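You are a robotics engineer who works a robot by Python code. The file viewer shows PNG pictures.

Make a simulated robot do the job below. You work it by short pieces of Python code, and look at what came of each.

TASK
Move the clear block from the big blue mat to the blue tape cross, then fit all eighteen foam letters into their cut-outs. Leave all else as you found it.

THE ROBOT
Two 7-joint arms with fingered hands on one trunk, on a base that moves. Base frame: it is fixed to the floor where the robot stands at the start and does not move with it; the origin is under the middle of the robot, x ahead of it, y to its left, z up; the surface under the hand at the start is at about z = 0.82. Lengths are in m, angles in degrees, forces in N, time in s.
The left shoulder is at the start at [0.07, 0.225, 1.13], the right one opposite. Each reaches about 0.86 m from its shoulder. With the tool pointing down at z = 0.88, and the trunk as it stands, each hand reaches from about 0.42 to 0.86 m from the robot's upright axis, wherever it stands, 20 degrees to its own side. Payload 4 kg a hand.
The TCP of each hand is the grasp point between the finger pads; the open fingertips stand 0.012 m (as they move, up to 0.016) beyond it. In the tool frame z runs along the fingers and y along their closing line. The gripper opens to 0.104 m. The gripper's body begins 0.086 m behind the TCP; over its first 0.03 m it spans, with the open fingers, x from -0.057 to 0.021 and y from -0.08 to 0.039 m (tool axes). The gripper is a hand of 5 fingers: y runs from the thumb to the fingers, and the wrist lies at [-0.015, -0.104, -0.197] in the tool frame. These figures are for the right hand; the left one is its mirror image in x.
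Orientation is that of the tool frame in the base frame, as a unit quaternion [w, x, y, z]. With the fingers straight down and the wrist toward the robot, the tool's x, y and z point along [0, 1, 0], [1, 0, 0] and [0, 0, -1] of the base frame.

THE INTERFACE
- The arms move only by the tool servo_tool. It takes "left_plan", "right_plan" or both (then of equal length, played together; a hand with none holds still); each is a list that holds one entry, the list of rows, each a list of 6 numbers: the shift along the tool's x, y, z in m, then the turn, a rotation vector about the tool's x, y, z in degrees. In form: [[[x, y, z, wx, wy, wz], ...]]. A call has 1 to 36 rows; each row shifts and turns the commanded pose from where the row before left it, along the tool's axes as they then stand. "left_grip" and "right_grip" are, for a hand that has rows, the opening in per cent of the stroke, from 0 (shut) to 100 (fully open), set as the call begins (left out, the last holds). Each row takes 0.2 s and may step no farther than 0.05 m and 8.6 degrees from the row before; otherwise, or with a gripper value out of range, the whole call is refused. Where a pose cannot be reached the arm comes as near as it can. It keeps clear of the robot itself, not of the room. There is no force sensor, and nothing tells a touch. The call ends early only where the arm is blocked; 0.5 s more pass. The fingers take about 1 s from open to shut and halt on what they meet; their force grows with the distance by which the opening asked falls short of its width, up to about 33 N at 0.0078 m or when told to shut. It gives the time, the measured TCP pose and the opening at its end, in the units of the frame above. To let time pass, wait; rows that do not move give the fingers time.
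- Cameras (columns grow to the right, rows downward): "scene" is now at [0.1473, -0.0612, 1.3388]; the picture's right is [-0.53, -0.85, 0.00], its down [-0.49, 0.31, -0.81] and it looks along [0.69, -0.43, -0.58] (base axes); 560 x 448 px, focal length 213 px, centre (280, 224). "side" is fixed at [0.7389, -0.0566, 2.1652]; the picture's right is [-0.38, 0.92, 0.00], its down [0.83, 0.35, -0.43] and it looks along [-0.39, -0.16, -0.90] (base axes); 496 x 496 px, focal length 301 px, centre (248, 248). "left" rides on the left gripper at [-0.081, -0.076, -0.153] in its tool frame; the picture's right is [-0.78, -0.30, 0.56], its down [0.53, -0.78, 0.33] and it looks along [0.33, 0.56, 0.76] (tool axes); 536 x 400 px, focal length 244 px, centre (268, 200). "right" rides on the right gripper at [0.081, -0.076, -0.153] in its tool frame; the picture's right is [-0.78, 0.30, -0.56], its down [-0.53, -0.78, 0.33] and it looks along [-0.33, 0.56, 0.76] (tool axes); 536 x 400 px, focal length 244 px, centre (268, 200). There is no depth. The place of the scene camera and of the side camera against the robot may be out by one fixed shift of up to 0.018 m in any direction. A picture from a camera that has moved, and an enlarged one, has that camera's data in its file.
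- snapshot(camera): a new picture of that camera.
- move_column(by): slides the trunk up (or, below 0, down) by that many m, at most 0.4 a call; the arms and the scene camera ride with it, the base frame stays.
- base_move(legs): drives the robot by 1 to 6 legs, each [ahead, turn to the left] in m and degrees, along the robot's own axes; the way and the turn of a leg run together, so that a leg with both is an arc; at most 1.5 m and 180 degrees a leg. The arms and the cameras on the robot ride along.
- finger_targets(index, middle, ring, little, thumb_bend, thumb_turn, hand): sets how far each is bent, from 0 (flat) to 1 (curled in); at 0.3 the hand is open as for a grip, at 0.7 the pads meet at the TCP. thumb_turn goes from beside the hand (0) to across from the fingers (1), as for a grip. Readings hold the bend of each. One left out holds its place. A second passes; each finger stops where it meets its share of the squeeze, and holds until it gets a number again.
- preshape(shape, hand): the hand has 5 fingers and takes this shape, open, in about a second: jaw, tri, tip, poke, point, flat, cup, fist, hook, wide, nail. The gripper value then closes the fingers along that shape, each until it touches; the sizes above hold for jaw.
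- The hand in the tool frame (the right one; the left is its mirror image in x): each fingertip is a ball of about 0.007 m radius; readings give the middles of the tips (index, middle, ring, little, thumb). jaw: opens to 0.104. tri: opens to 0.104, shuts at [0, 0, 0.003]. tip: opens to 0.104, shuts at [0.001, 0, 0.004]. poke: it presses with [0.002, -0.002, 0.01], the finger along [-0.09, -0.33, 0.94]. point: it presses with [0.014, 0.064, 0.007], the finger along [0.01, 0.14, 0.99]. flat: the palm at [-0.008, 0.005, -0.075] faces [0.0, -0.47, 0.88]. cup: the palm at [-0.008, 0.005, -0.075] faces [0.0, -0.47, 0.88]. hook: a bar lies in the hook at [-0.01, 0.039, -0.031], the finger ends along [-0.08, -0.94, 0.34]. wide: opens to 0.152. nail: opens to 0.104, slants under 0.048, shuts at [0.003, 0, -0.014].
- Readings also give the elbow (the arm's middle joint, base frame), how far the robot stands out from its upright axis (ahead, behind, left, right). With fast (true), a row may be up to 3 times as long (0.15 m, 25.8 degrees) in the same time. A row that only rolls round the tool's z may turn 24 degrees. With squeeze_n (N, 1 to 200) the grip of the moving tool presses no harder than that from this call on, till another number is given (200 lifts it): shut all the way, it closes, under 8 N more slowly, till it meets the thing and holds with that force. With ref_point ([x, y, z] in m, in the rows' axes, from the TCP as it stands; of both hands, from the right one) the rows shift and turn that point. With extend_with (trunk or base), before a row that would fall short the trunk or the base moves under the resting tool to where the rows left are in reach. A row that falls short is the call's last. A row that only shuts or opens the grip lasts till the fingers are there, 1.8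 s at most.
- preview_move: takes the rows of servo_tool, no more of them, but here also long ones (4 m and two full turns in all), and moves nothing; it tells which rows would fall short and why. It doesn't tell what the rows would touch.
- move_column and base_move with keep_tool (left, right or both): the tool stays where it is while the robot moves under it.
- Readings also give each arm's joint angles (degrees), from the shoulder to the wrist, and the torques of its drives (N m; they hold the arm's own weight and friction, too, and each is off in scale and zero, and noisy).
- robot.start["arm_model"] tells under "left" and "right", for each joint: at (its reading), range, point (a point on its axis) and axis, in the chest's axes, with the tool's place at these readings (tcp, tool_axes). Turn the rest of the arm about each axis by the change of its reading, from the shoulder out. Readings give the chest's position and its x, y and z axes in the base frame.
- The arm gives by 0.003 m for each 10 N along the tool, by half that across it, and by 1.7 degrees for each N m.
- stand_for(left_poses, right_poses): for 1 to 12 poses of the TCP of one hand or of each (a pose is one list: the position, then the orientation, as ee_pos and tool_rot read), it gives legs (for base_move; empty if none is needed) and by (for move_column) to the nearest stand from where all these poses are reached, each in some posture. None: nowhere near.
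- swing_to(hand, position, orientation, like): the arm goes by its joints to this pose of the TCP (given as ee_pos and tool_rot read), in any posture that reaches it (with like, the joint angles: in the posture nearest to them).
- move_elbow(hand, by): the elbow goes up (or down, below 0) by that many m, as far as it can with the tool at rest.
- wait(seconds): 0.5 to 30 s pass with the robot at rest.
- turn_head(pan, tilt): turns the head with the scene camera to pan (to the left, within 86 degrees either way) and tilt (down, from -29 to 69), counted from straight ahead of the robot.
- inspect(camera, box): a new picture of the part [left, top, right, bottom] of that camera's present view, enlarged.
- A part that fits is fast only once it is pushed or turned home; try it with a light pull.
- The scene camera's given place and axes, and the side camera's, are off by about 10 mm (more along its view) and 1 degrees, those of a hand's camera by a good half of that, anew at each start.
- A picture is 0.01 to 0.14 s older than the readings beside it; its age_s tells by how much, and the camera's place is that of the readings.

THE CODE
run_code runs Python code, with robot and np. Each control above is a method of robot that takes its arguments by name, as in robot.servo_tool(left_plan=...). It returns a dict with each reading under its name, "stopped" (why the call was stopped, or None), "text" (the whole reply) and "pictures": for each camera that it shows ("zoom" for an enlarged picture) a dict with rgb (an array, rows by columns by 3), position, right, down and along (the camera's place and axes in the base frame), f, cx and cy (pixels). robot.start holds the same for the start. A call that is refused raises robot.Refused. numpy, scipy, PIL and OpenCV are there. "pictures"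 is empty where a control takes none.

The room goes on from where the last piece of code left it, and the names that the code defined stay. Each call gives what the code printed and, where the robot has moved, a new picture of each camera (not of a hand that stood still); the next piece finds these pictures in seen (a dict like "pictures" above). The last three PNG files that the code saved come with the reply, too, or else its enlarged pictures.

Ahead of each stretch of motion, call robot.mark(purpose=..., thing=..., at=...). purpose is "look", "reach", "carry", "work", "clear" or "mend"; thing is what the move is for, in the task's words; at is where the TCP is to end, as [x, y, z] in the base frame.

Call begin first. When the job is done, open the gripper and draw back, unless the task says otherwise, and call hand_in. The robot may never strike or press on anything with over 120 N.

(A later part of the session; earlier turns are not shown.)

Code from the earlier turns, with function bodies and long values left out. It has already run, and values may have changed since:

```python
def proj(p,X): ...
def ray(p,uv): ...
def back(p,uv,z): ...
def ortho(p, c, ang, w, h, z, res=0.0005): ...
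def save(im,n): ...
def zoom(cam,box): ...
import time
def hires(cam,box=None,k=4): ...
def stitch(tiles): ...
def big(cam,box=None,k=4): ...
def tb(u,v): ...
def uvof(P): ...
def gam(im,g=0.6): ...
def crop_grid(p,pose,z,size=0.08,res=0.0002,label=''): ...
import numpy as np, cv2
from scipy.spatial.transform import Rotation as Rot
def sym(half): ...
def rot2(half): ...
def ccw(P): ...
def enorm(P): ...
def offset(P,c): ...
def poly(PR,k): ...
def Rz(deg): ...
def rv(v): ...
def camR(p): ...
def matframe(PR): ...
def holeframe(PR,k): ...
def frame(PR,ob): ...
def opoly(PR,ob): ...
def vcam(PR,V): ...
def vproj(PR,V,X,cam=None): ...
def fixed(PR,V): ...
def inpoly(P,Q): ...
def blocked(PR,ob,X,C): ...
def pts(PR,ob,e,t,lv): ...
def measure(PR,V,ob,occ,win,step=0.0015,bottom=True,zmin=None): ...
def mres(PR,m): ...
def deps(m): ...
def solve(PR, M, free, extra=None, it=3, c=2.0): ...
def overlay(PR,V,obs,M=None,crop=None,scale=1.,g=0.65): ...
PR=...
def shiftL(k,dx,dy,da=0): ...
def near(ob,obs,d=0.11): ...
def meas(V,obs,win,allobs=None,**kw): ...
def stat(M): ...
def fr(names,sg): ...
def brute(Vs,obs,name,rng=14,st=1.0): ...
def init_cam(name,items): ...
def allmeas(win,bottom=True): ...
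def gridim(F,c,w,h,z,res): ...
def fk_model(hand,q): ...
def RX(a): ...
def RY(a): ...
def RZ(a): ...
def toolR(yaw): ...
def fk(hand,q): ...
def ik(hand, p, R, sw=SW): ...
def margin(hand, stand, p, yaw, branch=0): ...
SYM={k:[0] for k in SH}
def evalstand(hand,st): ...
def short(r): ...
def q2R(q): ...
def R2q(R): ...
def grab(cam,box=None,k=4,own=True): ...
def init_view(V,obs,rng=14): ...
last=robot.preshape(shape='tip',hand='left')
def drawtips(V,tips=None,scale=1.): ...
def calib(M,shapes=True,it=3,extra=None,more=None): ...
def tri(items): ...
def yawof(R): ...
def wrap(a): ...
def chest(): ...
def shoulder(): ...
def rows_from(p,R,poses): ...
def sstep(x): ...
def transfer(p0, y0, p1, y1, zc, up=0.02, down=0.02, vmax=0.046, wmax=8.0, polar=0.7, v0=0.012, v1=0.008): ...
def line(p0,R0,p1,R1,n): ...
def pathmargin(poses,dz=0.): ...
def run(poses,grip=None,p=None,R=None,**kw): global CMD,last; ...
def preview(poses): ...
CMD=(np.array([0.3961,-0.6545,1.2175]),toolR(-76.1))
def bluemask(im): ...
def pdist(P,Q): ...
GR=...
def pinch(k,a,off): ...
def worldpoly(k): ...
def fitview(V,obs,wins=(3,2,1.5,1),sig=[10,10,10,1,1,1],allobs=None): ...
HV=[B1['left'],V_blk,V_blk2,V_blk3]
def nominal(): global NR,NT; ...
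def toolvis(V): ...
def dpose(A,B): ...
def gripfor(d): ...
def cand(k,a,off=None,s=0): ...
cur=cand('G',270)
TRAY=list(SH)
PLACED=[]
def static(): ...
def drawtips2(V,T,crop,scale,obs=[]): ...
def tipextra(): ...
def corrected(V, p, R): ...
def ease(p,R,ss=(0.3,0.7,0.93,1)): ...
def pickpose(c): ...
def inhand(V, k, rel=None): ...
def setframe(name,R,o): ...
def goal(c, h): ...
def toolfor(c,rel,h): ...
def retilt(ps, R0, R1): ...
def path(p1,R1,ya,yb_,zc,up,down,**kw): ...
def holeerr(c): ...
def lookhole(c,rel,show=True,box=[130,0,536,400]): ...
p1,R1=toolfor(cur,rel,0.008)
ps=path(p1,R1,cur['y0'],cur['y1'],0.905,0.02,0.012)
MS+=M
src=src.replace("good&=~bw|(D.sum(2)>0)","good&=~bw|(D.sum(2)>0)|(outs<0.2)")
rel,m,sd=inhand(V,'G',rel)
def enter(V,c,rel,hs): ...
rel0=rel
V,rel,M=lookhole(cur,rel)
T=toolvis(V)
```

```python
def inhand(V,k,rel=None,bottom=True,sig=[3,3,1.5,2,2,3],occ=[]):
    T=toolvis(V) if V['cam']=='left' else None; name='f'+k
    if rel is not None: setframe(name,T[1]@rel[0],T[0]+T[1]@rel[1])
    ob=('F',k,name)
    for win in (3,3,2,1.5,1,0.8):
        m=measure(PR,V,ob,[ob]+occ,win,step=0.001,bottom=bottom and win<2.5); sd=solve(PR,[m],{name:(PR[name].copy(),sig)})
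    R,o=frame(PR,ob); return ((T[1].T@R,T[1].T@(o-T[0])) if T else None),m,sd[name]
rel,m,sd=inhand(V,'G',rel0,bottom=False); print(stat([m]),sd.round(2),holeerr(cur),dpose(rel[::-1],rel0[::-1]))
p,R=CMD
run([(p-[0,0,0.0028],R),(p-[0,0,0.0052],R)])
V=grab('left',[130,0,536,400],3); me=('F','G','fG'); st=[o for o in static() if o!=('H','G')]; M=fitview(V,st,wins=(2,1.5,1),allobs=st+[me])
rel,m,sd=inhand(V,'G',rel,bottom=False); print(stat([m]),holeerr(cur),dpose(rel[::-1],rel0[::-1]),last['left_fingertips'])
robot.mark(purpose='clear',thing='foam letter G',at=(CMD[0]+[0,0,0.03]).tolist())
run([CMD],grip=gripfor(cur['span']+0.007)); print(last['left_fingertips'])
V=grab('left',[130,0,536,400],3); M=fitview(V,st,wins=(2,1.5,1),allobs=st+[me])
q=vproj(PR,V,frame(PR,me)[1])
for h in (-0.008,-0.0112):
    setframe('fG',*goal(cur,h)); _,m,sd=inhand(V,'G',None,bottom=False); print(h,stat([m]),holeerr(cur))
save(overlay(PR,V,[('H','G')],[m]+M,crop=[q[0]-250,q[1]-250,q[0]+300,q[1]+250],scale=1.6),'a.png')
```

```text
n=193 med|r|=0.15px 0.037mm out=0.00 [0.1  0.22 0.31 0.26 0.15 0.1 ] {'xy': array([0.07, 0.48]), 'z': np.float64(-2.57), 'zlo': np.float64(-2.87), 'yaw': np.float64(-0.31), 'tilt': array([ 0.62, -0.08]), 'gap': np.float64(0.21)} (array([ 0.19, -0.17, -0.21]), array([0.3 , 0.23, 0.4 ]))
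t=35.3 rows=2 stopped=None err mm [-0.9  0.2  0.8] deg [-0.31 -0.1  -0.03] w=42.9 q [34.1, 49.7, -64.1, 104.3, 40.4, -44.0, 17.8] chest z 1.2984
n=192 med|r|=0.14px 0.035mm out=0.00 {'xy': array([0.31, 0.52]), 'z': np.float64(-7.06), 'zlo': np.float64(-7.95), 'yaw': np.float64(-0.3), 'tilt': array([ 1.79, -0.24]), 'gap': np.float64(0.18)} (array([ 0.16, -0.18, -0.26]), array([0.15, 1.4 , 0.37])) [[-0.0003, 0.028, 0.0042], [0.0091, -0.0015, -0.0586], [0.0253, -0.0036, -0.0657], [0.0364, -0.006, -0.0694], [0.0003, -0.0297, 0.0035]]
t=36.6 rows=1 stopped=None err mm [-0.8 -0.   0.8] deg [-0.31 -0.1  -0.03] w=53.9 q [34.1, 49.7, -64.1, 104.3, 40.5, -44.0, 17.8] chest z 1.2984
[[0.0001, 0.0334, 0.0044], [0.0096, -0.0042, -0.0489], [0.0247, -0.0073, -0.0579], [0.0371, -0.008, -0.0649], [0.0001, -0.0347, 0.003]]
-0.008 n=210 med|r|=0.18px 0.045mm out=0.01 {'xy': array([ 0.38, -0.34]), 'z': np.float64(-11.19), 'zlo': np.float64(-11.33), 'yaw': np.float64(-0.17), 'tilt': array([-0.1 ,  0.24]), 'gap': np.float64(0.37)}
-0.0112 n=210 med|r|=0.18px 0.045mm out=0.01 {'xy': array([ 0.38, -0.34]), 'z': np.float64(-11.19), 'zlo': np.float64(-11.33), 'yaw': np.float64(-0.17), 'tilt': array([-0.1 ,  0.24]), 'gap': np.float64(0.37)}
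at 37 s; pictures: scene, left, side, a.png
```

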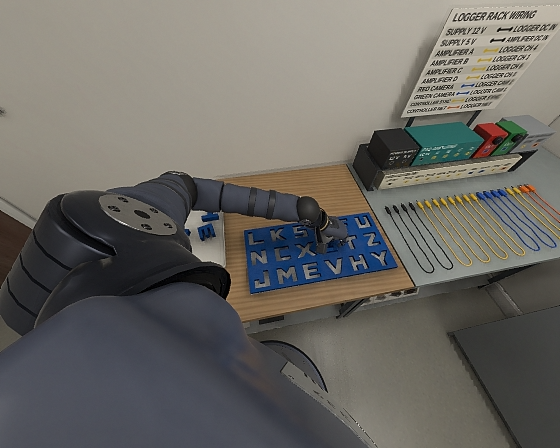

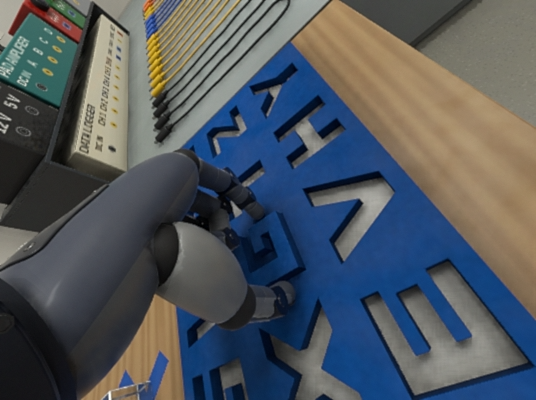

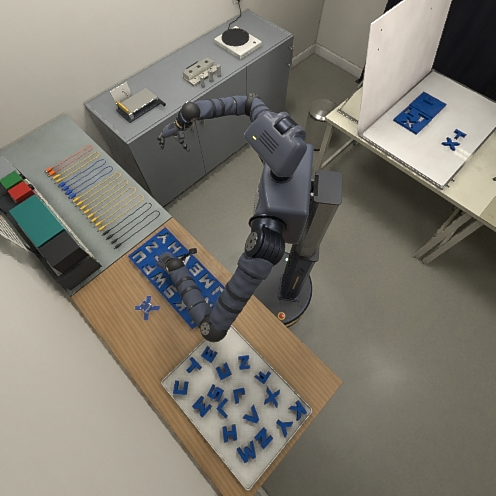

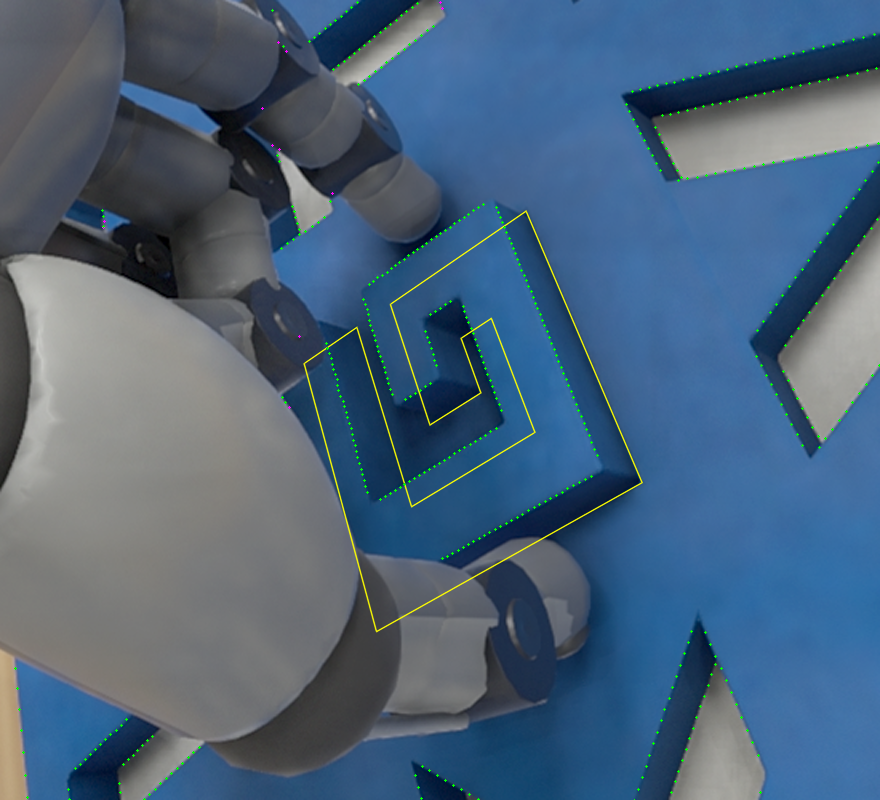

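```python
PLACED.append('G')
GR['M']+=[(0,22,5),(0,-22,5)]; GR['U']+=[(0,16.8,4),(0,-16.8,4)]; GR['C']+=[(90,0,2)]; GR['N']+=[(0,18,5),(0,-18,5)]; GR['Z']+=[(90,20,7),(90,-20,7)]; GR['Y']+=[(90,-14,4)]; GR['J']+=[]; GR['K']+=[]
def makecands():
    out=[]
    for k in TRAY:
        for a0,off,pen in GR[k]:
            for f in (0,180):
                th_,ix,d=pinch(k,a0+f,off); R,o=frame(PR,('L',k))
                B=np.array([th_-d*0.004,th_,ix,ix+d*0.004])@R[:2,:2].T+o[:2]
                cl={j:round(float(pdist(worldpoly(j),B).min()*1e3-7),1) for j in TRAY if j!=k}; cl={j:v for j,v in cl.items() if v<6}
                U=uvof(B); rim=min(U[:,0].min()+0.465,0.035-U[:,0].max(),U[:,1].min()-0.575,0.932-U[:,1].max())*1e3-7
                mid=(th_+ix)/2; pp=R@np.r_[mid,0]+o; yp=PR['p'+k][2]+90+a0+f
                for s_ in SYM[k]:
                    Rh,oh=holeframe(PR,k); pq=Rh@Rz(s_)@np.r_[mid,0]+oh+[0,0,0.012]; yq=PR['mat'][2]+90+a0+f+s_
                    y0=wrap(yp)
                    for y1 in (y0+wrap(yq-y0),y0+wrap(yq-y0)-360*np.sign(wrap(yq-y0))):
                        ps=transfer(pp,y0,pq,y1,0.91); m,mm=pathmargin(ps)
                        if m>5: out.append(dict(k=k,a=a0+f,off=off,s=s_,pen=pen,cl=cl,rim=rim,pp=pp,pq=pq,y0=y0,y1=y1,m=m,mid=mid,span=np.linalg.norm(th_-ix),m0=mm[0],m1=mm[-1],n=len(ps)))
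    return out
CAND=makecands()
def cstr(c): return '%s a%d off%g s%d y0 %.0f y1 %.0f margin %.0f (%.0f %.0f) span %.0f rim %.0f n %d %s'%(c['k'],c['a'],c['off'],c['s'],c['y0'],c['y1'],c['m'],c['m0'],c['m1'],c['span']*1e3,c['rim'],c['n'],c['cl'])
def ret(p,y,c):
    best=None
    for y1 in (y+wrap(c['y0']-y),y+wrap(c['y0']-y)-360*np.sign(wrap(c['y0']-y))):
        ps=transfer(p,y,c['pp']+[0,0,0.02],y1,0.91); m,_=pathmargin(ps); cost=len(ps)+1.2*max(0,16-m)
        if best is None or cost<best[0]: best=(cost,y1-y,m,len(ps))
    return best
t0=time.time()
RET=[[ret(a['pq'],a['y1'],b) if a['k']!=b['k'] else (999,) for b in CAND] for a in CAND]
RET0=[ret(CMD[0],yawof(CMD[1]),b) for b in CAND]
print(time.time()-t0,len(CAND))
def own(c): return c['n']+2*c['pen']+1.5*max(0,20-c['m'])+(8 if c['rim']<2 else 0)
def total(seq):
    s=RET0[seq[0]][0]; gone=set()
    for i,a in enumerate(seq):
        c=CAND[a]; s+=own(c)+sum(100 for j,v in c['cl'].items() if j not in gone and v<4); gone.add(c['k'])
        if i: s+=RET[seq[i-1]][a][0]
    return s
import random
byk={k:[i for i,c in enumerate(CAND) if c['k']==k] for k in TRAY}
best=None
for rep in range(4):
    seq=[random.choice(v) for v in byk.values()]; random.shuffle(seq); e=total(seq)
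    for it in range(60000):
        Tm=8*(1-it/60000)+0.1; n=list(seq); i=random.randrange(len(n)); x=random.random()
        if x<0.35: n[i]=random.choice(byk[CAND[n[i]]['k']])
        elif x<0.8: a=n.pop(i); n.insert(random.randrange(len(n)+1),random.choice(byk[CAND[a]['k']]))
        else: j=random.randrange(len(n)); n[i],n[j]=n[j],n[i]
        e2=total(n)
        if e2<e or random.random()<np.exp((e-e2)/Tm): seq,e=n,e2
    if best is None or e<best[0]: best=(e,seq)
print(best[0]); seq=best[1]
for i,a in enumerate(seq): print(np.round((RET0[a] if i==0 else RET[seq[i-1]][a])[1:]),cstr(CAND[a]))
print([cstr(c) for c in CAND if c['k'] in 'MU'])
```

```text
18.29017424583435 52
797.2264983601095
[56. 25. 21.] H a270 off0 s0 y0 -58 y1 -113 margin 24 (24 46) span 63 rim 44 n 24 {}
[99. 17. 21.] F a0 off2 s0 y0 -14 y1 -23 margin 17 (23 37) span 46 rim 19 n 21 {}
[-50.  36.  16.] C a0 off-3 s0 y0 -73 y1 -23 margin 13 (48 20) span 65 rim 15 n 13 {}
[69. 13. 19.] W a180 off0 s0 y0 46 y1 -203 margin 23 (38 23) span 47 rim 54 n 35 {}
[94. 14. 17.] M a270 off1 s0 y0 -110 y1 -113 margin 10 (13 15) span 71 rim 54 n 16 {}
[-38.  10.  13.] Z a180 off0 s180 y0 -151 y1 -23 margin 14 (15 29) span 65 rim 33 n 21 {}
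[-123.   16.   22.] J a180 off15.3 s0 y0 -146 y1 -203 margin 16 (20 31) span 65 rim 147 n 15 {}
[14. 24. 10.] E a270 off0 s0 y0 170 y1 247 margin 18 (33 22) span 57 rim 45 n 14 {}
[33. 15. 19.] X a180 off0 s0 y0 -80 y1 -203 margin 19 (23 46) span 38 rim 55 n 20 {}
[72. 21. 14.] U a0 off-16.8 s0 y0 -131 y1 -23 margin 23 (23 33) span 65 rim 103 n 19 {}
[ 4. 36. 21.] L a180 off-18.5 s0 y0 -19 y1 -203 margin 31 (41 43) span 65 rim 82 n 27 {}
[ 3. 19.  9.] T a0 off0 s0 y0 159 y1 337 margin 20 (20 31) span 65 rim 38 n 26 {}
[92. 17. 23.] V a180 off0 s0 y0 69 y1 -203 margin 27 (34 49) span 41 rim 110 n 38 {}
[108.  29.  18.] S a180 off0 s180 y0 -95 y1 -23 margin 24 (32 31) span 65 rim 115 n 15 {'L': -1.3}
[89. 22. 20.] N a90 off0 s180 y0 66 y1 -113 margin 14 (42 22) span 63 rim 32 n 26 {}
[82. 16. 17.] K a270 off0 s0 y0 -31 y1 -113 margin 29 (33 36) span 42 rim -5 n 19 {}
[102.  29.  18.] Y a270 off-14 s0 y0 -11 y1 -113 margin 36 (41 46) span 30 rim 53 n 28 {}
['M a270 off1 s0 y0 -110 y1 -113 margin 10 (13 15) span 71 rim 54 n 16 {}', "M a0 off22 s0 y0 -20 y1 -23 margin 11 (48 15) span 65 rim 20 n 16 {'S': 2.7}", "M a0 off-22 s0 y0 -20 y1 -23 margin 6 (48 14) span 65 rim 23 n 16 {'S': 5.6}", 'U a270 off-3 s0 y0 139 y1 247 margin 8 (8 37) span 63 rim 106 n 20 {}', 'U a0 off16.8 s0 y0 -131 y1 -23 margin 19 (22 19) span 65 rim 112 n 20 {}', 'U a0 off-16.8 s0 y0 -131 y1 -23 margin 23 (23 33) span 65 rim 103 n 19 {}']
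at 37 s; pictures: none, as the robot has not moved
```

```python
PLAN=[CAND[a] for a in seq]
src4=r'''
class Abort(Exception): pass
def need(ok,msg):
    if not ok: raise Abort(msg)
def checkpath(ps):
    vmax=max(uvof(p+R@np.array(x))[1]+r for p,R in ps for x,r in (([0.015,-0.104,-0.197],0.06),([-0.081,-0.076,-0.153],0.035),([0,0.05,-0.05],0.04)))
    t=preview(ps); m=pathmargin(ps)[0]
    print('path rows',len(ps),'margin %.0f'%m,'wall gap %.2f'%(1.015-vmax),'|',t.split('left fingertips')[0].strip())
    need(t.startswith('every row is in reach') and vmax<0.99,'path')
def slim(V): V.pop('_f',None)
def go_pick(c,dy=None,hov=0.024,extra=0.010,**kw):
    global Vh
    pp,yp=pickpose(c); y=yawof(CMD[1])
    if dy is None: dy=ret(CMD[0],y,c)[1]
    ps=path(pp+[0,0,hov],toolR(yp),y,y+dy,0.905,0.004,0.015,vmax=0.048,wmax=8.4,v0=0.018,**kw); checkpath(ps)
    robot.mark(purpose='reach',thing='foam letter '+c['k'],at=pp.tolist())
    need(run(ps,grip=gripfor(c['span']+extra)),'stopped')
    look_pick(c)
def look_pick(c):
    global Vh
    Vh=V=grab('left',[130,0,536,400],3); k=c['k']
    M=fitview(V,static(),wins=(3,2,1.5,1),sig=[1.5,1.5,1.5,.2,.2,.2]); p0=PR['p'+k].copy(); need(any(m['ob']==('L',k) for m in M),'letter not seen')
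    print('hover view',stat(M),'own',PR[V['own']].round(2),'| letter',stat([m for m in M if m['ob']==('L',k)]),'tool-cmd',*dpose(toolvis(V),CMD))
    V['M']=M; HV.append(V)
def grasp(c,sq=8,dz=0.):
    global rel,Vg
    k=c['k']; pp,yp=pickpose(c); pp=pp+[0,0,dz]
    robot.mark(purpose='reach',thing='foam letter '+k,at=pp.tolist())
    need(run(ease(*corrected(Vh,pp,toolR(yp)),ss=(0.4,0.8,1))),'stopped')
    need(run([CMD],grip=0,squeeze_n=sq),'stopped')
    tp=np.array(last['left_fingertips']); print('tips',tp[0],tp[4],'span %.1f of %.1f'%((tp[0,1]-tp[4,1])*1e3,c['span']*1e3))
    TRAY.remove(k); setframe('f'+k,*frame(PR,('L',k))); f0=PR['f'+k].copy(); me=('F',k,'f'+k)
    Vg=V=grab('left',[130,0,536,400],3)
    M=fitview(V,static()+[me],wins=(2,1.5),sig=[1.,1.,1.,.12,.12,.12]) 
    rel,m,sd=inhand(V,k,occ=near(me,static()))
    M=fitview(V,static(),wins=(1.5,1),sig=[1.,1.,1.,.12,.12,.12],allobs=static()+[me]) if len(TRAY)>5 else M
    rel,m,sd=inhand(V,k,occ=near(me,static()))
    print('grasp: tool-wanted',*dpose(toolvis(V),(pp,toolR(yp))),'| letter',stat([m]),'moved',(PR['f'+k]-f0).round(2),'tip depth %.1f %.1f'%tuple(-((tp[[0,4]]-rel[1])@rel[0])[:,2]*1e3))
    q=vproj(PR,V,frame(PR,me)[1]); save(overlay(PR,V,[],[m],crop=[q[0]-220,q[1]-220,q[0]+260,q[1]+220],scale=1.2),'b.png')
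    need(abs(tp[0,1]-tp[4,1]-c['span']+0.004)<0.006 and np.abs(PR['f'+k][3:5]).max()<4,'grasp')
def carry(c,h=0.007,**kw):
    global rel,Vq
    p1,R1=toolfor(c,rel,h)
    ps=path(p1,R1,c['y0'],c['y1'],0.905,0.022,0.015,vmax=0.048,wmax=8.4,**kw); checkpath(ps)
    robot.mark(purpose='carry',thing='foam letter '+c['k'],at=toolfor(c,rel,-0.008)[0].tolist())
    need(run(ps),'stopped'); relook(c)
def relook(c,bottom=True):
    global rel,Vq,ERR
    k=c['k']; r0=rel; Vq=V=grab('left',[130,0,536,400],3); me=('F',k,'f'+k); Rr=V['tool'][1]; setframe('f'+k,Rr@rel[0],V['tool'][0]+Rr@rel[1])
    st=[o for o in static() if o!=('H',k) and o[0]!='L']
    M=fitview(V,st,wins=(2.5,2,1.5,1),sig=[1.5,1.5,1.5,.15,.15,.15],allobs=st+[me]); rel,m,sd=inhand(V,k,rel,bottom=bottom,occ=near(me,st))
    M=fitview(V,st,wins=(1,),sig=[1.5,1.5,1.5,.15,.15,.15],allobs=st+[me]); rel,m,sd=inhand(V,k,rel,bottom=bottom,occ=near(me,st)); V['M']=M; V['m']=m
    ERR=holeerr(c); tp=last['left_fingertips']
    print('  view',stat(M),'| letter',stat([m]),'sd',sd.round(2),'slip',*dpose(rel[::-1],r0[::-1]))
    print('  ERR xy',ERR['xy'],'z %.2f yaw %.2f tilt'%(ERR['z'],ERR['yaw']),ERR['tilt'],'gap %.2f'%ERR['gap'],'tool-cmd',*dpose(toolvis(V),CMD),'tips',tp[0],tp[4])
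    q=vproj(PR,V,frame(PR,me)[1]); save(overlay(PR,V,[('H',k)],[m]+M,crop=[q[0]-250,q[1]-250,q[0]+300,q[1]+250],scale=1.3),'a.png')
def trim(c,h=0.002):
    robot.mark(purpose='carry',thing='foam letter '+c['k'],at=toolfor(c,rel,-0.008)[0].tolist())
    need(run(ease(*corrected(Vq,*toolfor(c,rel,h)),ss=(0.6,1))),'stopped'); relook(c)
def hend(c):
    tp=np.array(last['left_fingertips'])[[0,4]]; d=-((tp-rel[1])@rel[0])[:,2]+[0.007,0.008]
    return max(-0.0105,d.max()+0.001-PR['th'][0]*1e-3)
def insert(c):
    he=hend(c); z=ERR['z']*1e-3
    hs=([0.002] if z>0.004 else [])+[0.001,-0.0012,-0.0045,he]
    robot.mark(purpose='carry',thing='foam letter '+c['k'],at=toolfor(c,rel,he)[0].tolist())
    need(run([corrected(Vq,*toolfor(c,rel,h)) for h in hs]),'stopped'); relook(c,bottom=False)
    need(ERR['z']<he*1e3+2.2 and np.abs(ERR['tilt']).max()<4,'insertion')
def release(c,op=0.006,lift=0.02):
    k=c['k']; p,R=CMD
    robot.mark(purpose='clear',thing='foam letter '+k,at=(p+[0,0,lift]).tolist())
    need(run([CMD,CMD,(p+[0,0,lift*0.2],R),(p+[0,0,lift*0.6],R),(p+[0,0,lift],R)],grip=gripfor(c['span']+op)),'stopped')
    seated(c)
def seated(c):
    global Vq
    k=c['k']; me=('F',k,'f'+k); setframe('f'+k,*goal(c,-0.0112)); Vq=V=grab('left',[130,0,536,400],3)
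    st=[o for o in static() if o!=('H',k) and o[0]!='L' and o!=me]
    M=fitview(V,st,wins=(2.5,2,1.5,1),sig=[1.5,1.5,1.5,.15,.15,.15],allobs=st+[me]); _,m,sd=inhand(V,k,None,bottom=False); e=holeerr(c)
    print('SEATED?',k,stat([m]),'xy',e['xy'],'z %.2f yaw %.2f tilt'%(e['z'],e['yaw']),e['tilt'],'sd',sd.round(2))
    q=vproj(PR,V,frame(PR,me)[1]); save(overlay(PR,V,[('H',k)],[m]+M,crop=[q[0]-250,q[1]-250,q[0]+300,q[1]+250],scale=1.3),'c.png')
    need(abs(e['z']+11.2)<1.0 and np.abs(e['tilt']).max()<1.5 and len(m['e'])>80,'not seated')
    for win in (1,0.8):
        PR['f'+k][2:5]=[PR['zmat'][0]+PR['th'][0]-PR['dep'][0],0,0]; m=measure(PR,V,me,[me],win,step=0.001,bottom=False); solve(PR,[m],{'f'+k:(PR['f'+k].copy(),[2,2,.01,.01,.01,2])})
    if k not in PLACED: PLACED.append(k)
'''
open('job.py','w').write(src4); exec(src4)
_meas=meas
def meas(V,obs,win,allobs=None,bottom=True,**kw):
    out=[measure(PR,V,ob,near(ob,allobs or obs,0.11 if ob[0]!='M' else 0.4),win,bottom=bottom and not(ob[0]=='F' and ob[1] in PLACED),**kw) for ob in obs]
    return [m for m in out if m]
p,R=CMD
robot.mark(purpose='clear',thing='foam letter G',at=(p+[0,0,0.02]).tolist())
run([(p+[0,0,0.008],R),(p+[0,0,0.02],R)])
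cur=PLAN[0]; print(cstr(cur))
go_pick(cur)
```

```text
t=37.5 rows=2 stopped=None err mm [-0.3  0.8  1. ] deg [-0.31 -0.1  -0.03] w=54.3 q [35.3, 51.1, -63.3, 107.2, 41.8, -46.4, 18.3] chest z 1.2984
H a270 off0 s0 y0 -58 y1 -113 margin 24 (24 46) span 63 rim 44 n 24 {}
path rows 20 margin 25 wall gap 0.07 | every row is in reach
t=41.9 rows=20 stopped=None err mm [-1.9  0.6  0.7] deg [-0.22 -0.06  0.07] w=57.5 q [123.5, 125.2, -133.7, 47.0, 125.4, -48.8, -73.8] chest z 1.3012
hover view n=1395 med|r|=0.32px 0.079mm out=0.02 own [-0.65 -0.03  0.58  0.04 -0.01  0.01] | letter n=191 med|r|=0.27px 0.073mm out=0.00 tool-cmd [-0.81 -0.77  1.03] [-0.15  0.05 -0.03]
at 42 s; pictures: scene, left, side, 272_zoom.png, 273_zoom.png, 274_zoom.png
```

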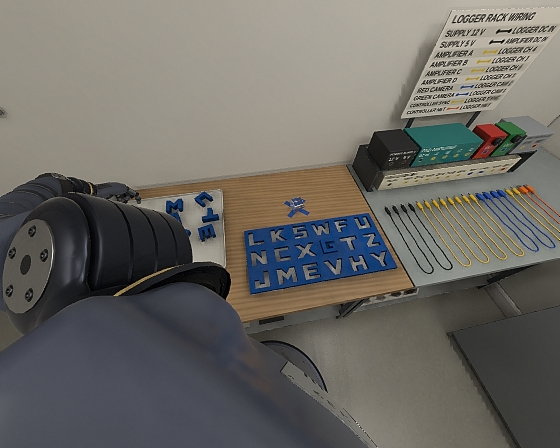

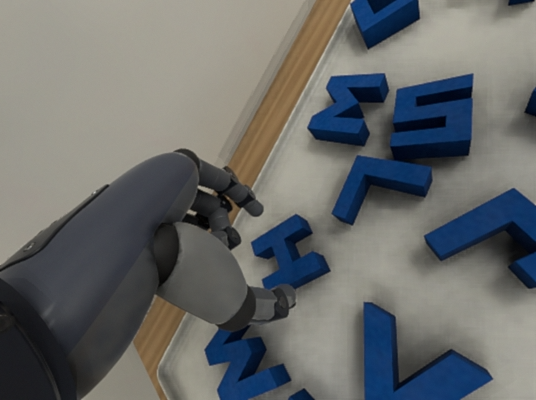

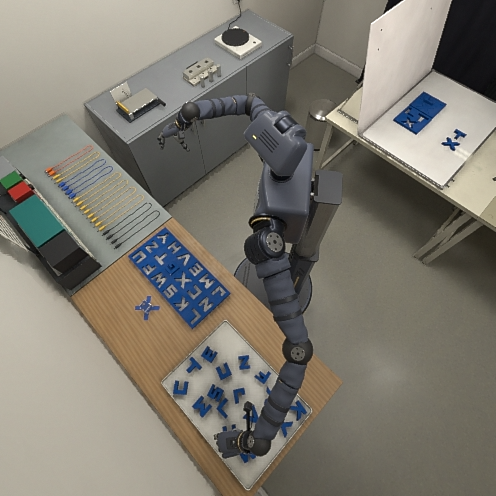

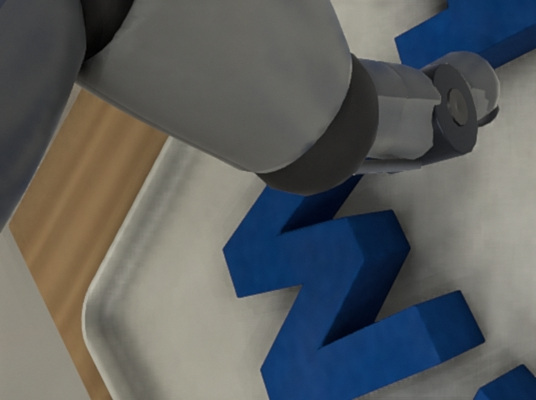

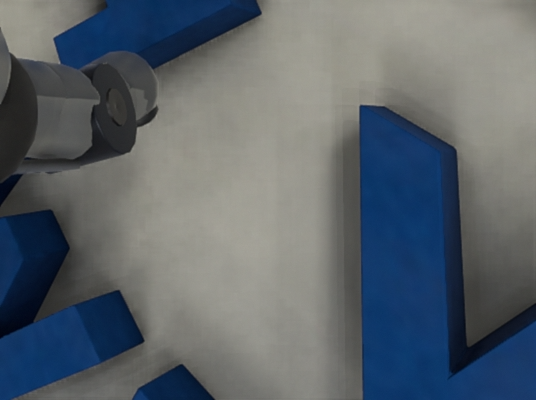

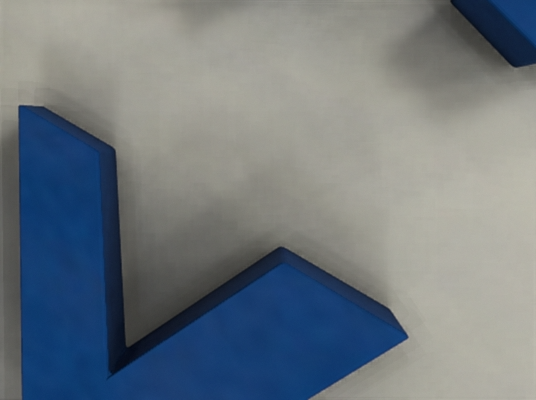

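```python
def addcal(V,do=True):
    global MS,sd
    MS+=[m for m in V['M'] if m['ob'][0]!='F']
    if do:
        sd=calib(MS,extra=tipextra(),it=2); nominal()
        print('cal h %.3f th %.2f clr %.3f dep %.2f zmat %.2f ztray %.2f'%tuple(PR[k][0] for k in ('h','th','clr','dep','zmat','ztray')),'mat',PR['mat'].round(2),'left',PR['left'].round(2))
addcal(Vh)
grasp(cur); carry(cur)
```

```text
cal h 25.439 th 21.22 clr 0.826 dep 11.26 zmat 836.02 ztray 823.79 mat [ 406.29 -549.74 -113.15] left [ 0.64  0.23  4.89 -0.01  0.12  0.13]
t=42.9 rows=3 stopped=None err mm [-0.6 -0.8  0.4] deg [-0.4  -0.03  0.22] w=57.5 q [133.8, 126.3, -135.0, 40.2, 118.7, -51.5, -76.7] chest z 1.3011
t=44.2 rows=1 stopped=None err mm [-0.6 -0.9  0.9] deg [-0.26 -0.11 -0.  ] w=44.1 q [133.6, 126.3, -135.0, 40.3, 118.7, -51.5, -76.7] chest z 1.301
tips [-0.0004  0.029   0.0034] [-0.0005 -0.0309  0.0031] span 59.9 of 63.4
grasp: tool-wanted [ 0.26  0.35 -0.5 ] [-0.09 -0.08  0.03] | letter n=258 med|r|=0.18px 0.045mm out=0.00 moved [ 0.61 -1.06 -0.15  0.2  -0.15  0.05] tip depth 4.5 4.5
path rows 23 margin 23 wall gap 0.06 | every row is in reach
t=49.3 rows=23 stopped=None err mm [-1.4 -0.1  1.2] deg [-0.    0.34  0.32] w=44.2 q [69.9, 35.8, -107.5, 99.4, 33.6, -37.7, 56.6] chest z 1.2998
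  view n=785 med|r|=0.21px 0.063mm out=0.00 | letter n=259 med|r|=0.18px 0.045mm out=0.00 sd [0.03 0.07 0.12 0.09 0.11 0.06] slip [ 0.56 -0.08 -0.5 ] [ 0.16 -0.08 -0.02]
  ERR xy [ 0.47 -0.64] z 9.17 yaw 0.35 tilt [-0.38  0.27] gap 0.04 tool-cmd [-1.25 -0.18  1.67] [0.21 0.23 0.33] tips [-0.0004, 0.029, 0.0034] [-0.0005, -0.0309, 0.0031]
at 49 s; pictures: scene, left, side, b.png, a.png
```

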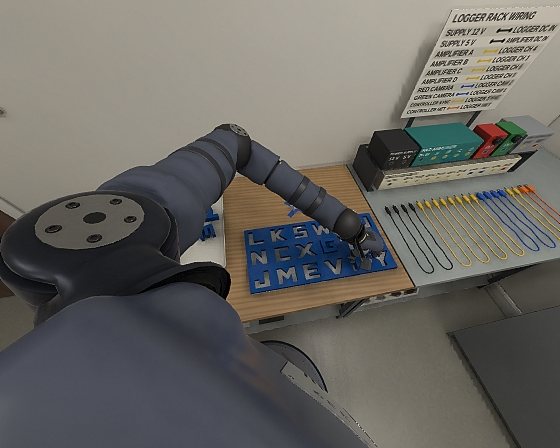

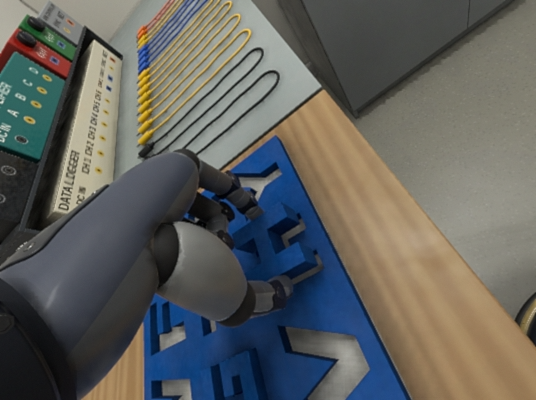

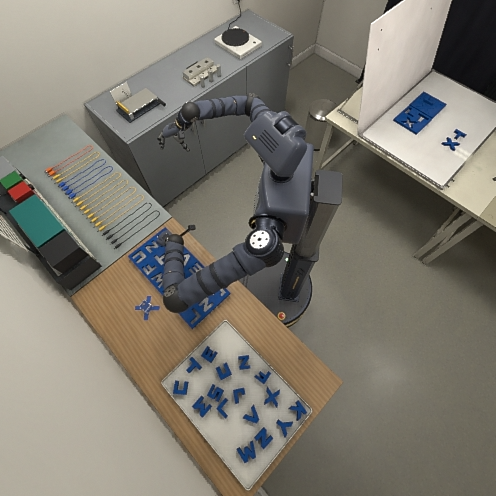

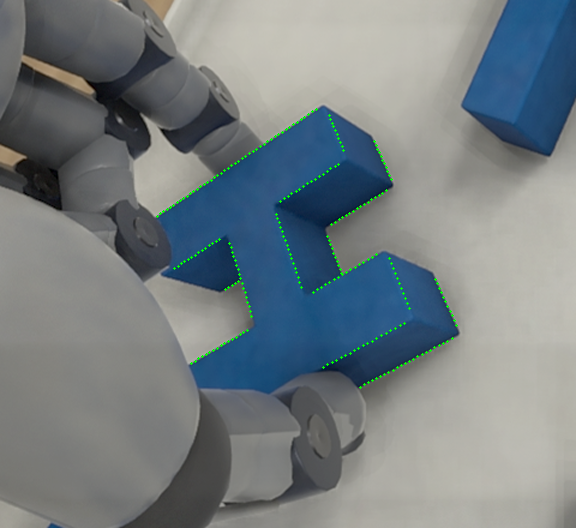

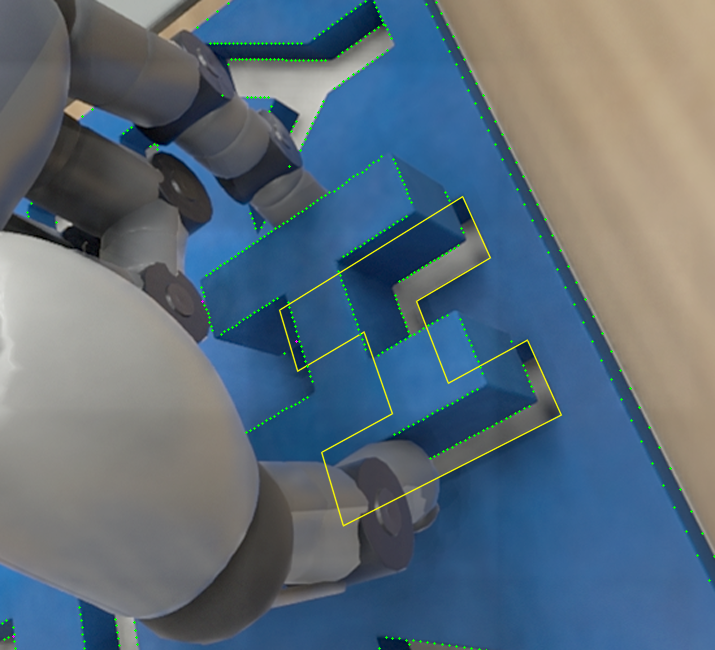

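```python
def finish(c):
    n=0
    while (ERR['z']>4.5 or ERR['gap']<-0.15) and n<2:
        trim(c,0.002 if n==0 else 0.0015); n+=1
    need(ERR['gap']>-0.4,'alignment')
    insert(c); release(c)
finish(cur)
```

```text
t=50.1 rows=2 stopped=None err mm [-0.4 -1.3  0.5] deg [0.07 0.18 0.2 ] w=44.2 q [69.1, 35.6, -107.5, 98.5, 32.5, -37.0, 56.3] chest z 1.2998
  view n=748 med|r|=0.23px 0.065mm out=0.01 | letter n=259 med|r|=0.17px 0.041mm out=0.00 sd [0.03 0.07 0.11 0.09 0.1  0.07] slip [-0.01 -0.01 -0.02] [ 0.07  0.02 -0.  ]
  ERR xy [0.22 0.52] z 1.68 yaw -0.21 tilt [0.13 0.22] gap 0.21 tool-cmd [-0.91 -0.65  1.33] [0.31 0.07 0.11] tips [-0.0004, 0.029, 0.0034] [-0.0005, -0.0309, 0.0031]
t=51.2 rows=4 stopped=None err mm [-1.1 -0.2  1.8] deg [ 0.23 -0.03 -0.01] w=44.3 q [67.9, 35.2, -107.3, 97.4, 31.5, -36.5, 56.5] chest z 1.2998
  view n=705 med|r|=0.23px 0.062mm out=0.00 | letter n=196 med|r|=0.15px 0.036mm out=0.01 sd [0.07 0.17 0.25 0.19 0.14 0.07] slip [-0.03 -0.14 -0.11] [-0.04 -0.12 -0.1 ]
  ERR xy [-0.34 -0.27] z -6.30 yaw -0.05 tilt [0.03 0.13] gap 0.46 tool-cmd [-1.09 -0.41  2.05] [ 0.41 -0.14 -0.04] tips [-0.0002, 0.0283, 0.0044] [-0.0005, -0.0309, 0.0031]
t=53.5 rows=5 stopped=None err mm [-0.   1.2  1. ] deg [ 0.23 -0.03 -0.01] w=55.1 q [69.9, 36.5, -106.9, 100.4, 33.6, -38.3, 55.6] chest z 1.2998
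SEATED? H n=213 med|r|=0.18px 0.049mm out=0.00 xy [-0.43 -0.13] z -11.22 yaw 0.21 tilt [0.29 0.11] sd [0.07 0.16 0.27 0.21 0.16 0.08]
at 54 s; pictures: scene, left, side, a.png, c.png
```

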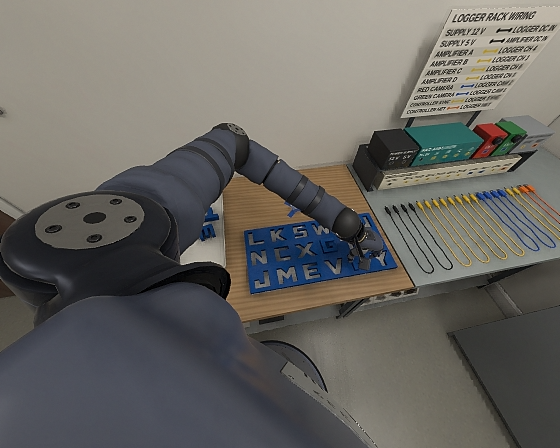

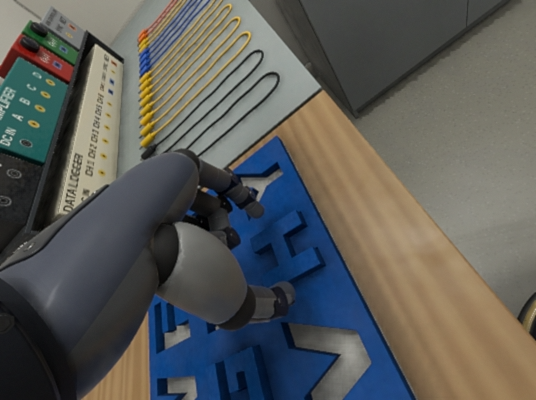

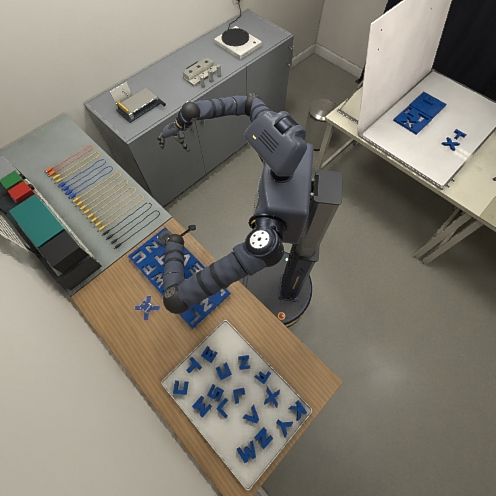

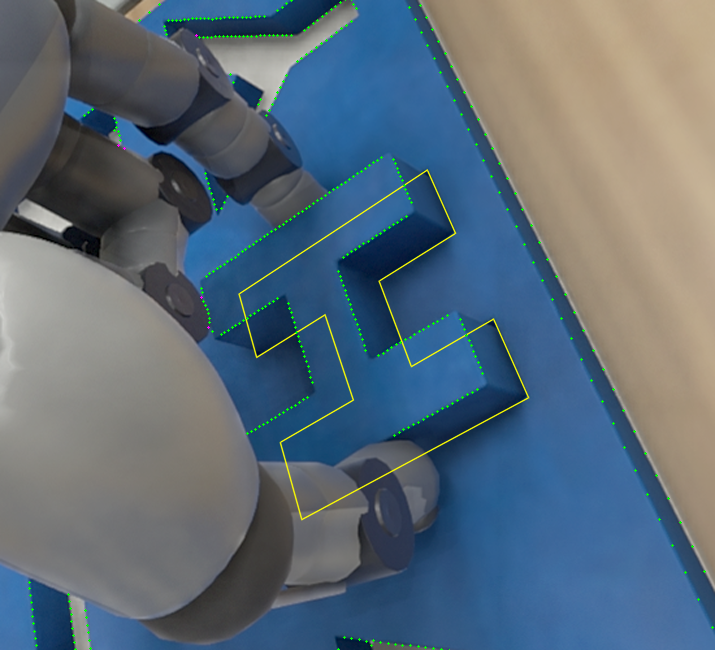

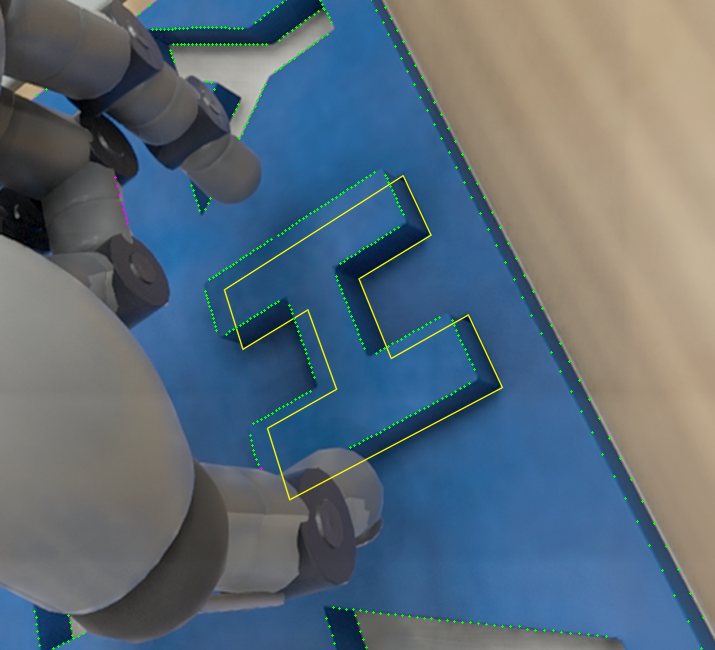

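```python
def nextc(): return [c for c in PLAN if c['k'] in TRAY][0]
def fetch(c,**kw):
    global cur
    cur=c; print(cstr(c)); go_pick(c,**kw); addcal(Vh); grasp(c); carry(c,h=0.006); addcal(Vq,False); HV.append(Vq)
def clean():
    for m in MS: slim(m['V'])
t0=time.time()
fetch(nextc()); finish(cur); clean(); print(time.time()-t0)
```

```text
F a0 off2 s0 y0 -14 y1 -23 margin 17 (23 37) span 46 rim 19 n 21 {}
path rows 20 margin 17 wall gap 0.21 | every row is in reach
t=58.0 rows=20 stopped=None err mm [-0.1  0.7  2.2] deg [ 0.18  0.14 -0.18] w=42.4 q [76.2, 140.1, -145.4, 115.0, -23.6, -26.2, 127.9] chest z 1.2997
hover view n=1761 med|r|=0.20px 0.063mm out=0.00 own [-0.53 -0.09  0.73  0.05 -0.03 -0.02] | letter n=166 med|r|=0.14px 0.037mm out=0.00 tool-cmd [-0.74  0.16  0.47] [ 0.15  0.14 -0.11]
cal h 25.439 th 21.21 clr 0.824 dep 11.25 zmat 836.13 ztray 823.93 mat [ 406.4  -549.33 -113.14] left [ 0.71  0.51  4.55 -0.02  0.11  0.13]
t=59.1 rows=3 stopped=None err mm [-0.4  0.4  0.6] deg [ 0.11 -0.19 -0.13] w=42.4 q [87.2, 146.7, -146.7, 111.7, -13.3, -23.9, 108.2] chest z 1.2989
t=60.2 rows=1 stopped=None err mm [-0.6  0.7  0.9] deg [ 0.11 -0.19 -0.13] w=31.3 q [87.1, 146.6, -146.7, 111.8, -13.3, -23.9, 108.3] chest z 1.2989
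tips [-0.0017  0.0192  0.0025] [-0.0001 -0.0232  0.0026] span 42.4 of 45.6
grasp: tool-wanted [ 0.18 -0.53  0.62] [ 0.04 -0.29 -0.06] | letter n=199 med|r|=0.15px 0.035mm out=0.02 moved [-0.18  0.08  0.51  0.46 -1.24  0.32] tip depth 3.7 3.2
path rows 20 margin 17 wall gap 0.15 | every row is in reach
t=64.7 rows=20 stopped=None err mm [-0.2 -1.1 -0.4] deg [ 0.13  0.01 -0.  ] w=27.7 q [70.0, 24.8, -102.2, 74.4, 41.7, -79.6, 118.1] chest z 1.3013
  view n=952 med|r|=0.17px 0.043mm out=0.00 | letter n=182 med|r|=0.11px 0.026mm out=0.01 sd [0.09 0.05 0.15 0.17 0.12 0.11] slip [-0.02  0.82  0.13] [ 0.53 -0.07 -0.51]
  ERR xy [1.29 1.71] z 5.52 yaw 0.52 tilt [-0.66  0.13] gap -1.12 tool-cmd [ 0.53 -1.64 -0.36] [0.21 0.04 0.01] tips [0.0002, 0.0188, 0.0039] [-0.0001, -0.0217, 0.0029]
t=65.3 rows=2 stopped=None err mm [-1.1 -0.3 -0.8] deg [0.31 0.03 0.05] w=27.7 q [69.7, 24.8, -102.5, 75.0, 40.8, -79.7, 118.7] chest z 1.3012
  view n=1027 med|r|=0.16px 0.039mm out=0.00 | letter n=191 med|r|=0.14px 0.035mm out=0.06 sd [0.11 0.05 0.17 0.17 0.13 0.12] slip [-0.11 -0.12 -0.18] [-0.08  0.26 -0.29]
  ERR xy [ 0.15 -1.23] z 2.71 yaw 0.30 tilt [-0.05  0.3 ] gap -0.53 tool-cmd [-0.54 -1.36  0.14] [0.3  0.15 0.02] tips [0.0002, 0.0188, 0.0039] [-0.0001, -0.0217, 0.0029]
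t=66.0 rows=2 stopped=None err mm [-0.2  0.6  0.8] deg [ 0.09 -0.1   0.09] w=27.7 q [69.5, 25.2, -102.7, 75.4, 40.0, -79.3, 119.1] chest z 1.3012
  view n=1018 med|r|=0.16px 0.038mm out=0.00 | letter n=188 med|r|=0.10px 0.025mm out=0.02 sd [0.09 0.05 0.15 0.17 0.12 0.11] slip [0.12 0.12 0.19] [ 0.08 -0.09  0.2 ]
  ERR xy [-0.87  0.55] z 1.44 yaw -0.24 tilt [ 0.21 -0.22] gap -0.16 tool-cmd [ 0.11 -0.73  0.33] [ 0.07 -0.07 -0.02] tips [0.0002, 0.0188, 0.0039] [-0.0001, -0.0217, 0.0029]
t=67.2 rows=4 stopped=None err mm [-0.7 -1.5  6.2] deg [-0.09 -0.14 -0.15] w=27.9 q [69.8, 24.3, -104.0, 74.0, 40.9, -78.2, 119.3] chest z 1.3008
  view n=1075 med|r|=0.15px 0.039mm out=0.00 | letter n=133 med|r|=0.11px 0.026mm out=0.02 sd [0.29 0.1  0.5  0.25 0.36 0.14] slip [1.83 2.14 1.38] [-2.33 -3.15  2.46]
  ERR xy [0.29 2.28] z -3.62 yaw -2.60 tilt [ 2.44 -3.38] gap -2.52 tool-cmd [-0.92 -1.18  6.6 ] [-0.15 -0.11 -0.21] tips [0.0002, 0.0188, 0.0039] [-0.0001, -0.0217, 0.0029]
Traceback (most recent call last):
  File "code38", line 9, in <module>
    fetch(nextc()); finish(cur); clean(); print(time.time()-t0)
                    ~~~~~~^^^^^
  File "code37", line 7, in finish
    insert(c); release(c)
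    ~~~~~~^^^
Abort: insertion
at 67 s; pictures: scene, left, side, b.png, a.png
```

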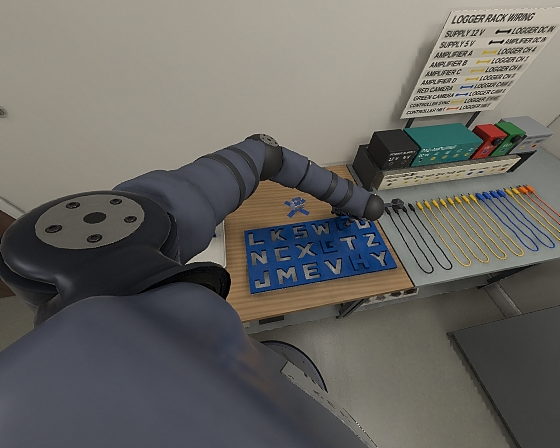

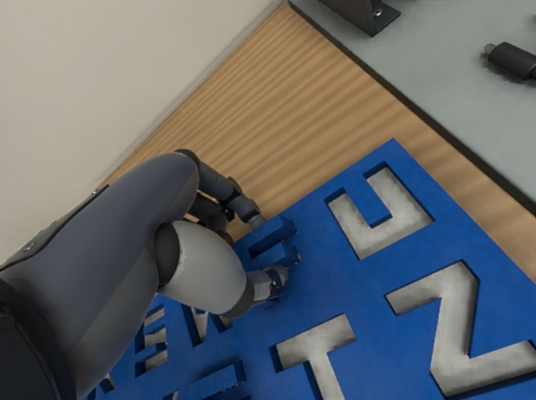

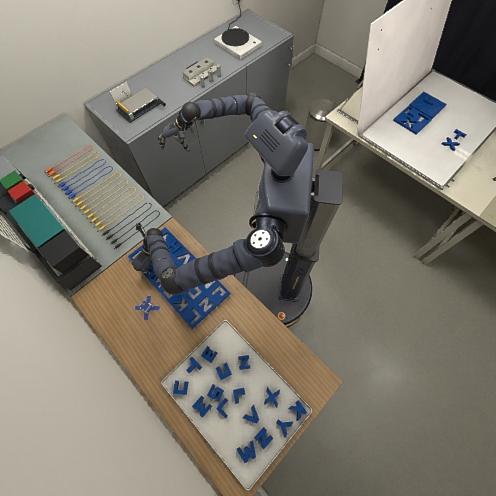

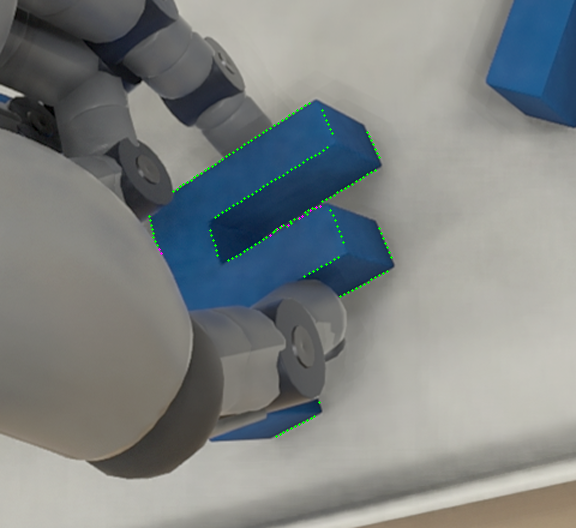

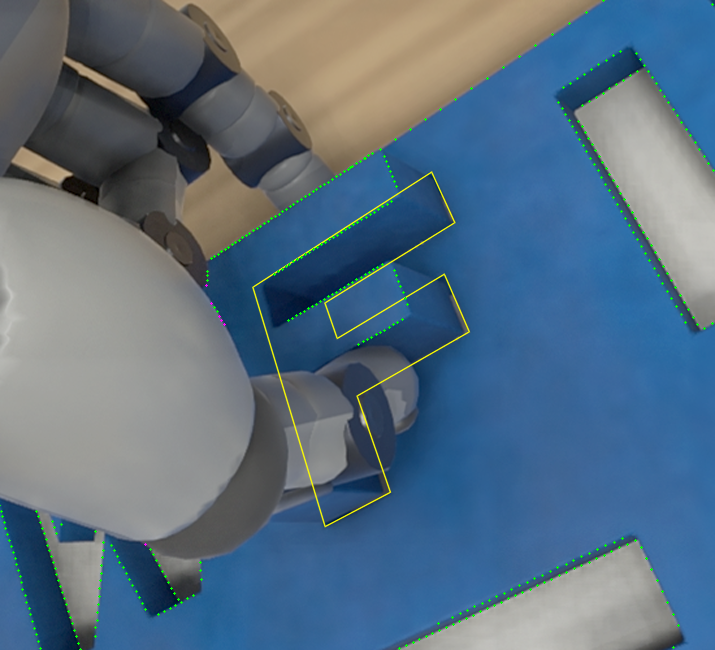

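```python
Vprev=[m['V'] for m in MS][-1]
rel_h=(toolvis(Vq)[1].T@goal(cur,0)[0],None)
T=toolvis(Vq)
for h in (0.0,-0.001):
    setframe('fF',*goal(cur,h)); r_,m,sd=inhand(Vq,'F',None,bottom=True,sig=[1,1,.5,1,1,1]); print(stat([m]),holeerr(cur),sd.round(2))
rel=r_
q=vproj(PR,Vq,frame(PR,('F','F','fF'))[1]); save(overlay(PR,Vq,[('H','F')],[m],crop=[q[0]-150,q[1]-160,q[0]+170,q[1]+170],scale=3),'a.png')
print(last['text'])
```

```text
n=185 med|r|=0.19px 0.044mm out=0.04 {'xy': array([ 0.81, -1.45]), 'z': np.float64(1.8), 'zlo': np.float64(1.42), 'yaw': np.float64(-0.55), 'tilt': array([-0.84,  0.03]), 'gap': np.float64(-0.87)} [0.12 0.05 0.18 0.18 0.14 0.13]
n=187 med|r|=0.19px 0.044mm out=0.03 {'xy': array([ 1.12, -1.57]), 'z': np.float64(2.01), 'zlo': np.float64(1.41), 'yaw': np.float64(-0.83), 'tilt': array([-0.9 , -0.49]), 'gap': np.float64(-1.21)} [0.11 0.06 0.17 0.17 0.14 0.13]
time: 67.2
left_ee_pos: [0.4364, -0.6967, 0.854]
left_tool_rot: [0.003, 0.84, 0.543, -0.007]
left_width: 0.0279
left_shape: tip
left_bend: [0.6, 1.0, 1.0, 1.0, 0.59, 1.0]
left_fingertips: [[0.0002, 0.0188, 0.0039], [0.0087, -0.003, -0.0591], [0.0254, -0.0053, -0.0651], [0.0369, -0.006, -0.0714], [-0.0001, -0.0217, 0.0029]]
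left_joint angles: [69.8, 24.3, -104.0, 74.0, 40.9, -78.2, 119.3]
left_joint torques: [12.89, 0.7, 3.6, 0.64, 0.32, 0.16, -0.1]
left_elbow: [0.5173, -0.4148, 1.1914]
right_ee_pos: [-0.0604, -0.7396, 1.1167]
right_tool_rot: [0.001, 0.993, 0.122, 0.0]
right_width: 0.1036
right_shape: jaw
right_bend: [0.3, 0.3, 0.3, 0.3, 0.3, 0.97]
right_fingertips: [[0.0054, 0.0583, 0.0029], [-0.011, 0.0597, 0.0033], [-0.0281, 0.0595, 0.0004], [-0.0428, 0.0569, -0.0191], [0.0, -0.0591, 0.002]]
right_joint angles: [53.1, 61.0, -42.3, 116.6, -125.6, 83.5, -136.6]
right_joint torques: [10.41, 5.72, 6.88, 1.43, -0.59, -0.59, 0.29]
right_elbow: [-0.3429, -0.4804, 1.207]
left joints allow a turn about the tool's z of: [90.0, -60.0]
trunk travel left (down, up): [-0.796, 0.144]
robot x, y, heading: [0.0997, -0.1512, -76.1]
stands out: [0.651, 0.27, 0.418, 0.587]
chest position: [0.0969, -0.1492, 1.3008]
chest axes: [[0.2399, -0.9708, 0.0011], [0.9708, 0.2399, 0.0005], [-0.0008, 0.001, 1.0]]
head pan, tilt: [42.1, 55.0]
at 67 s; pictures: a.png
```

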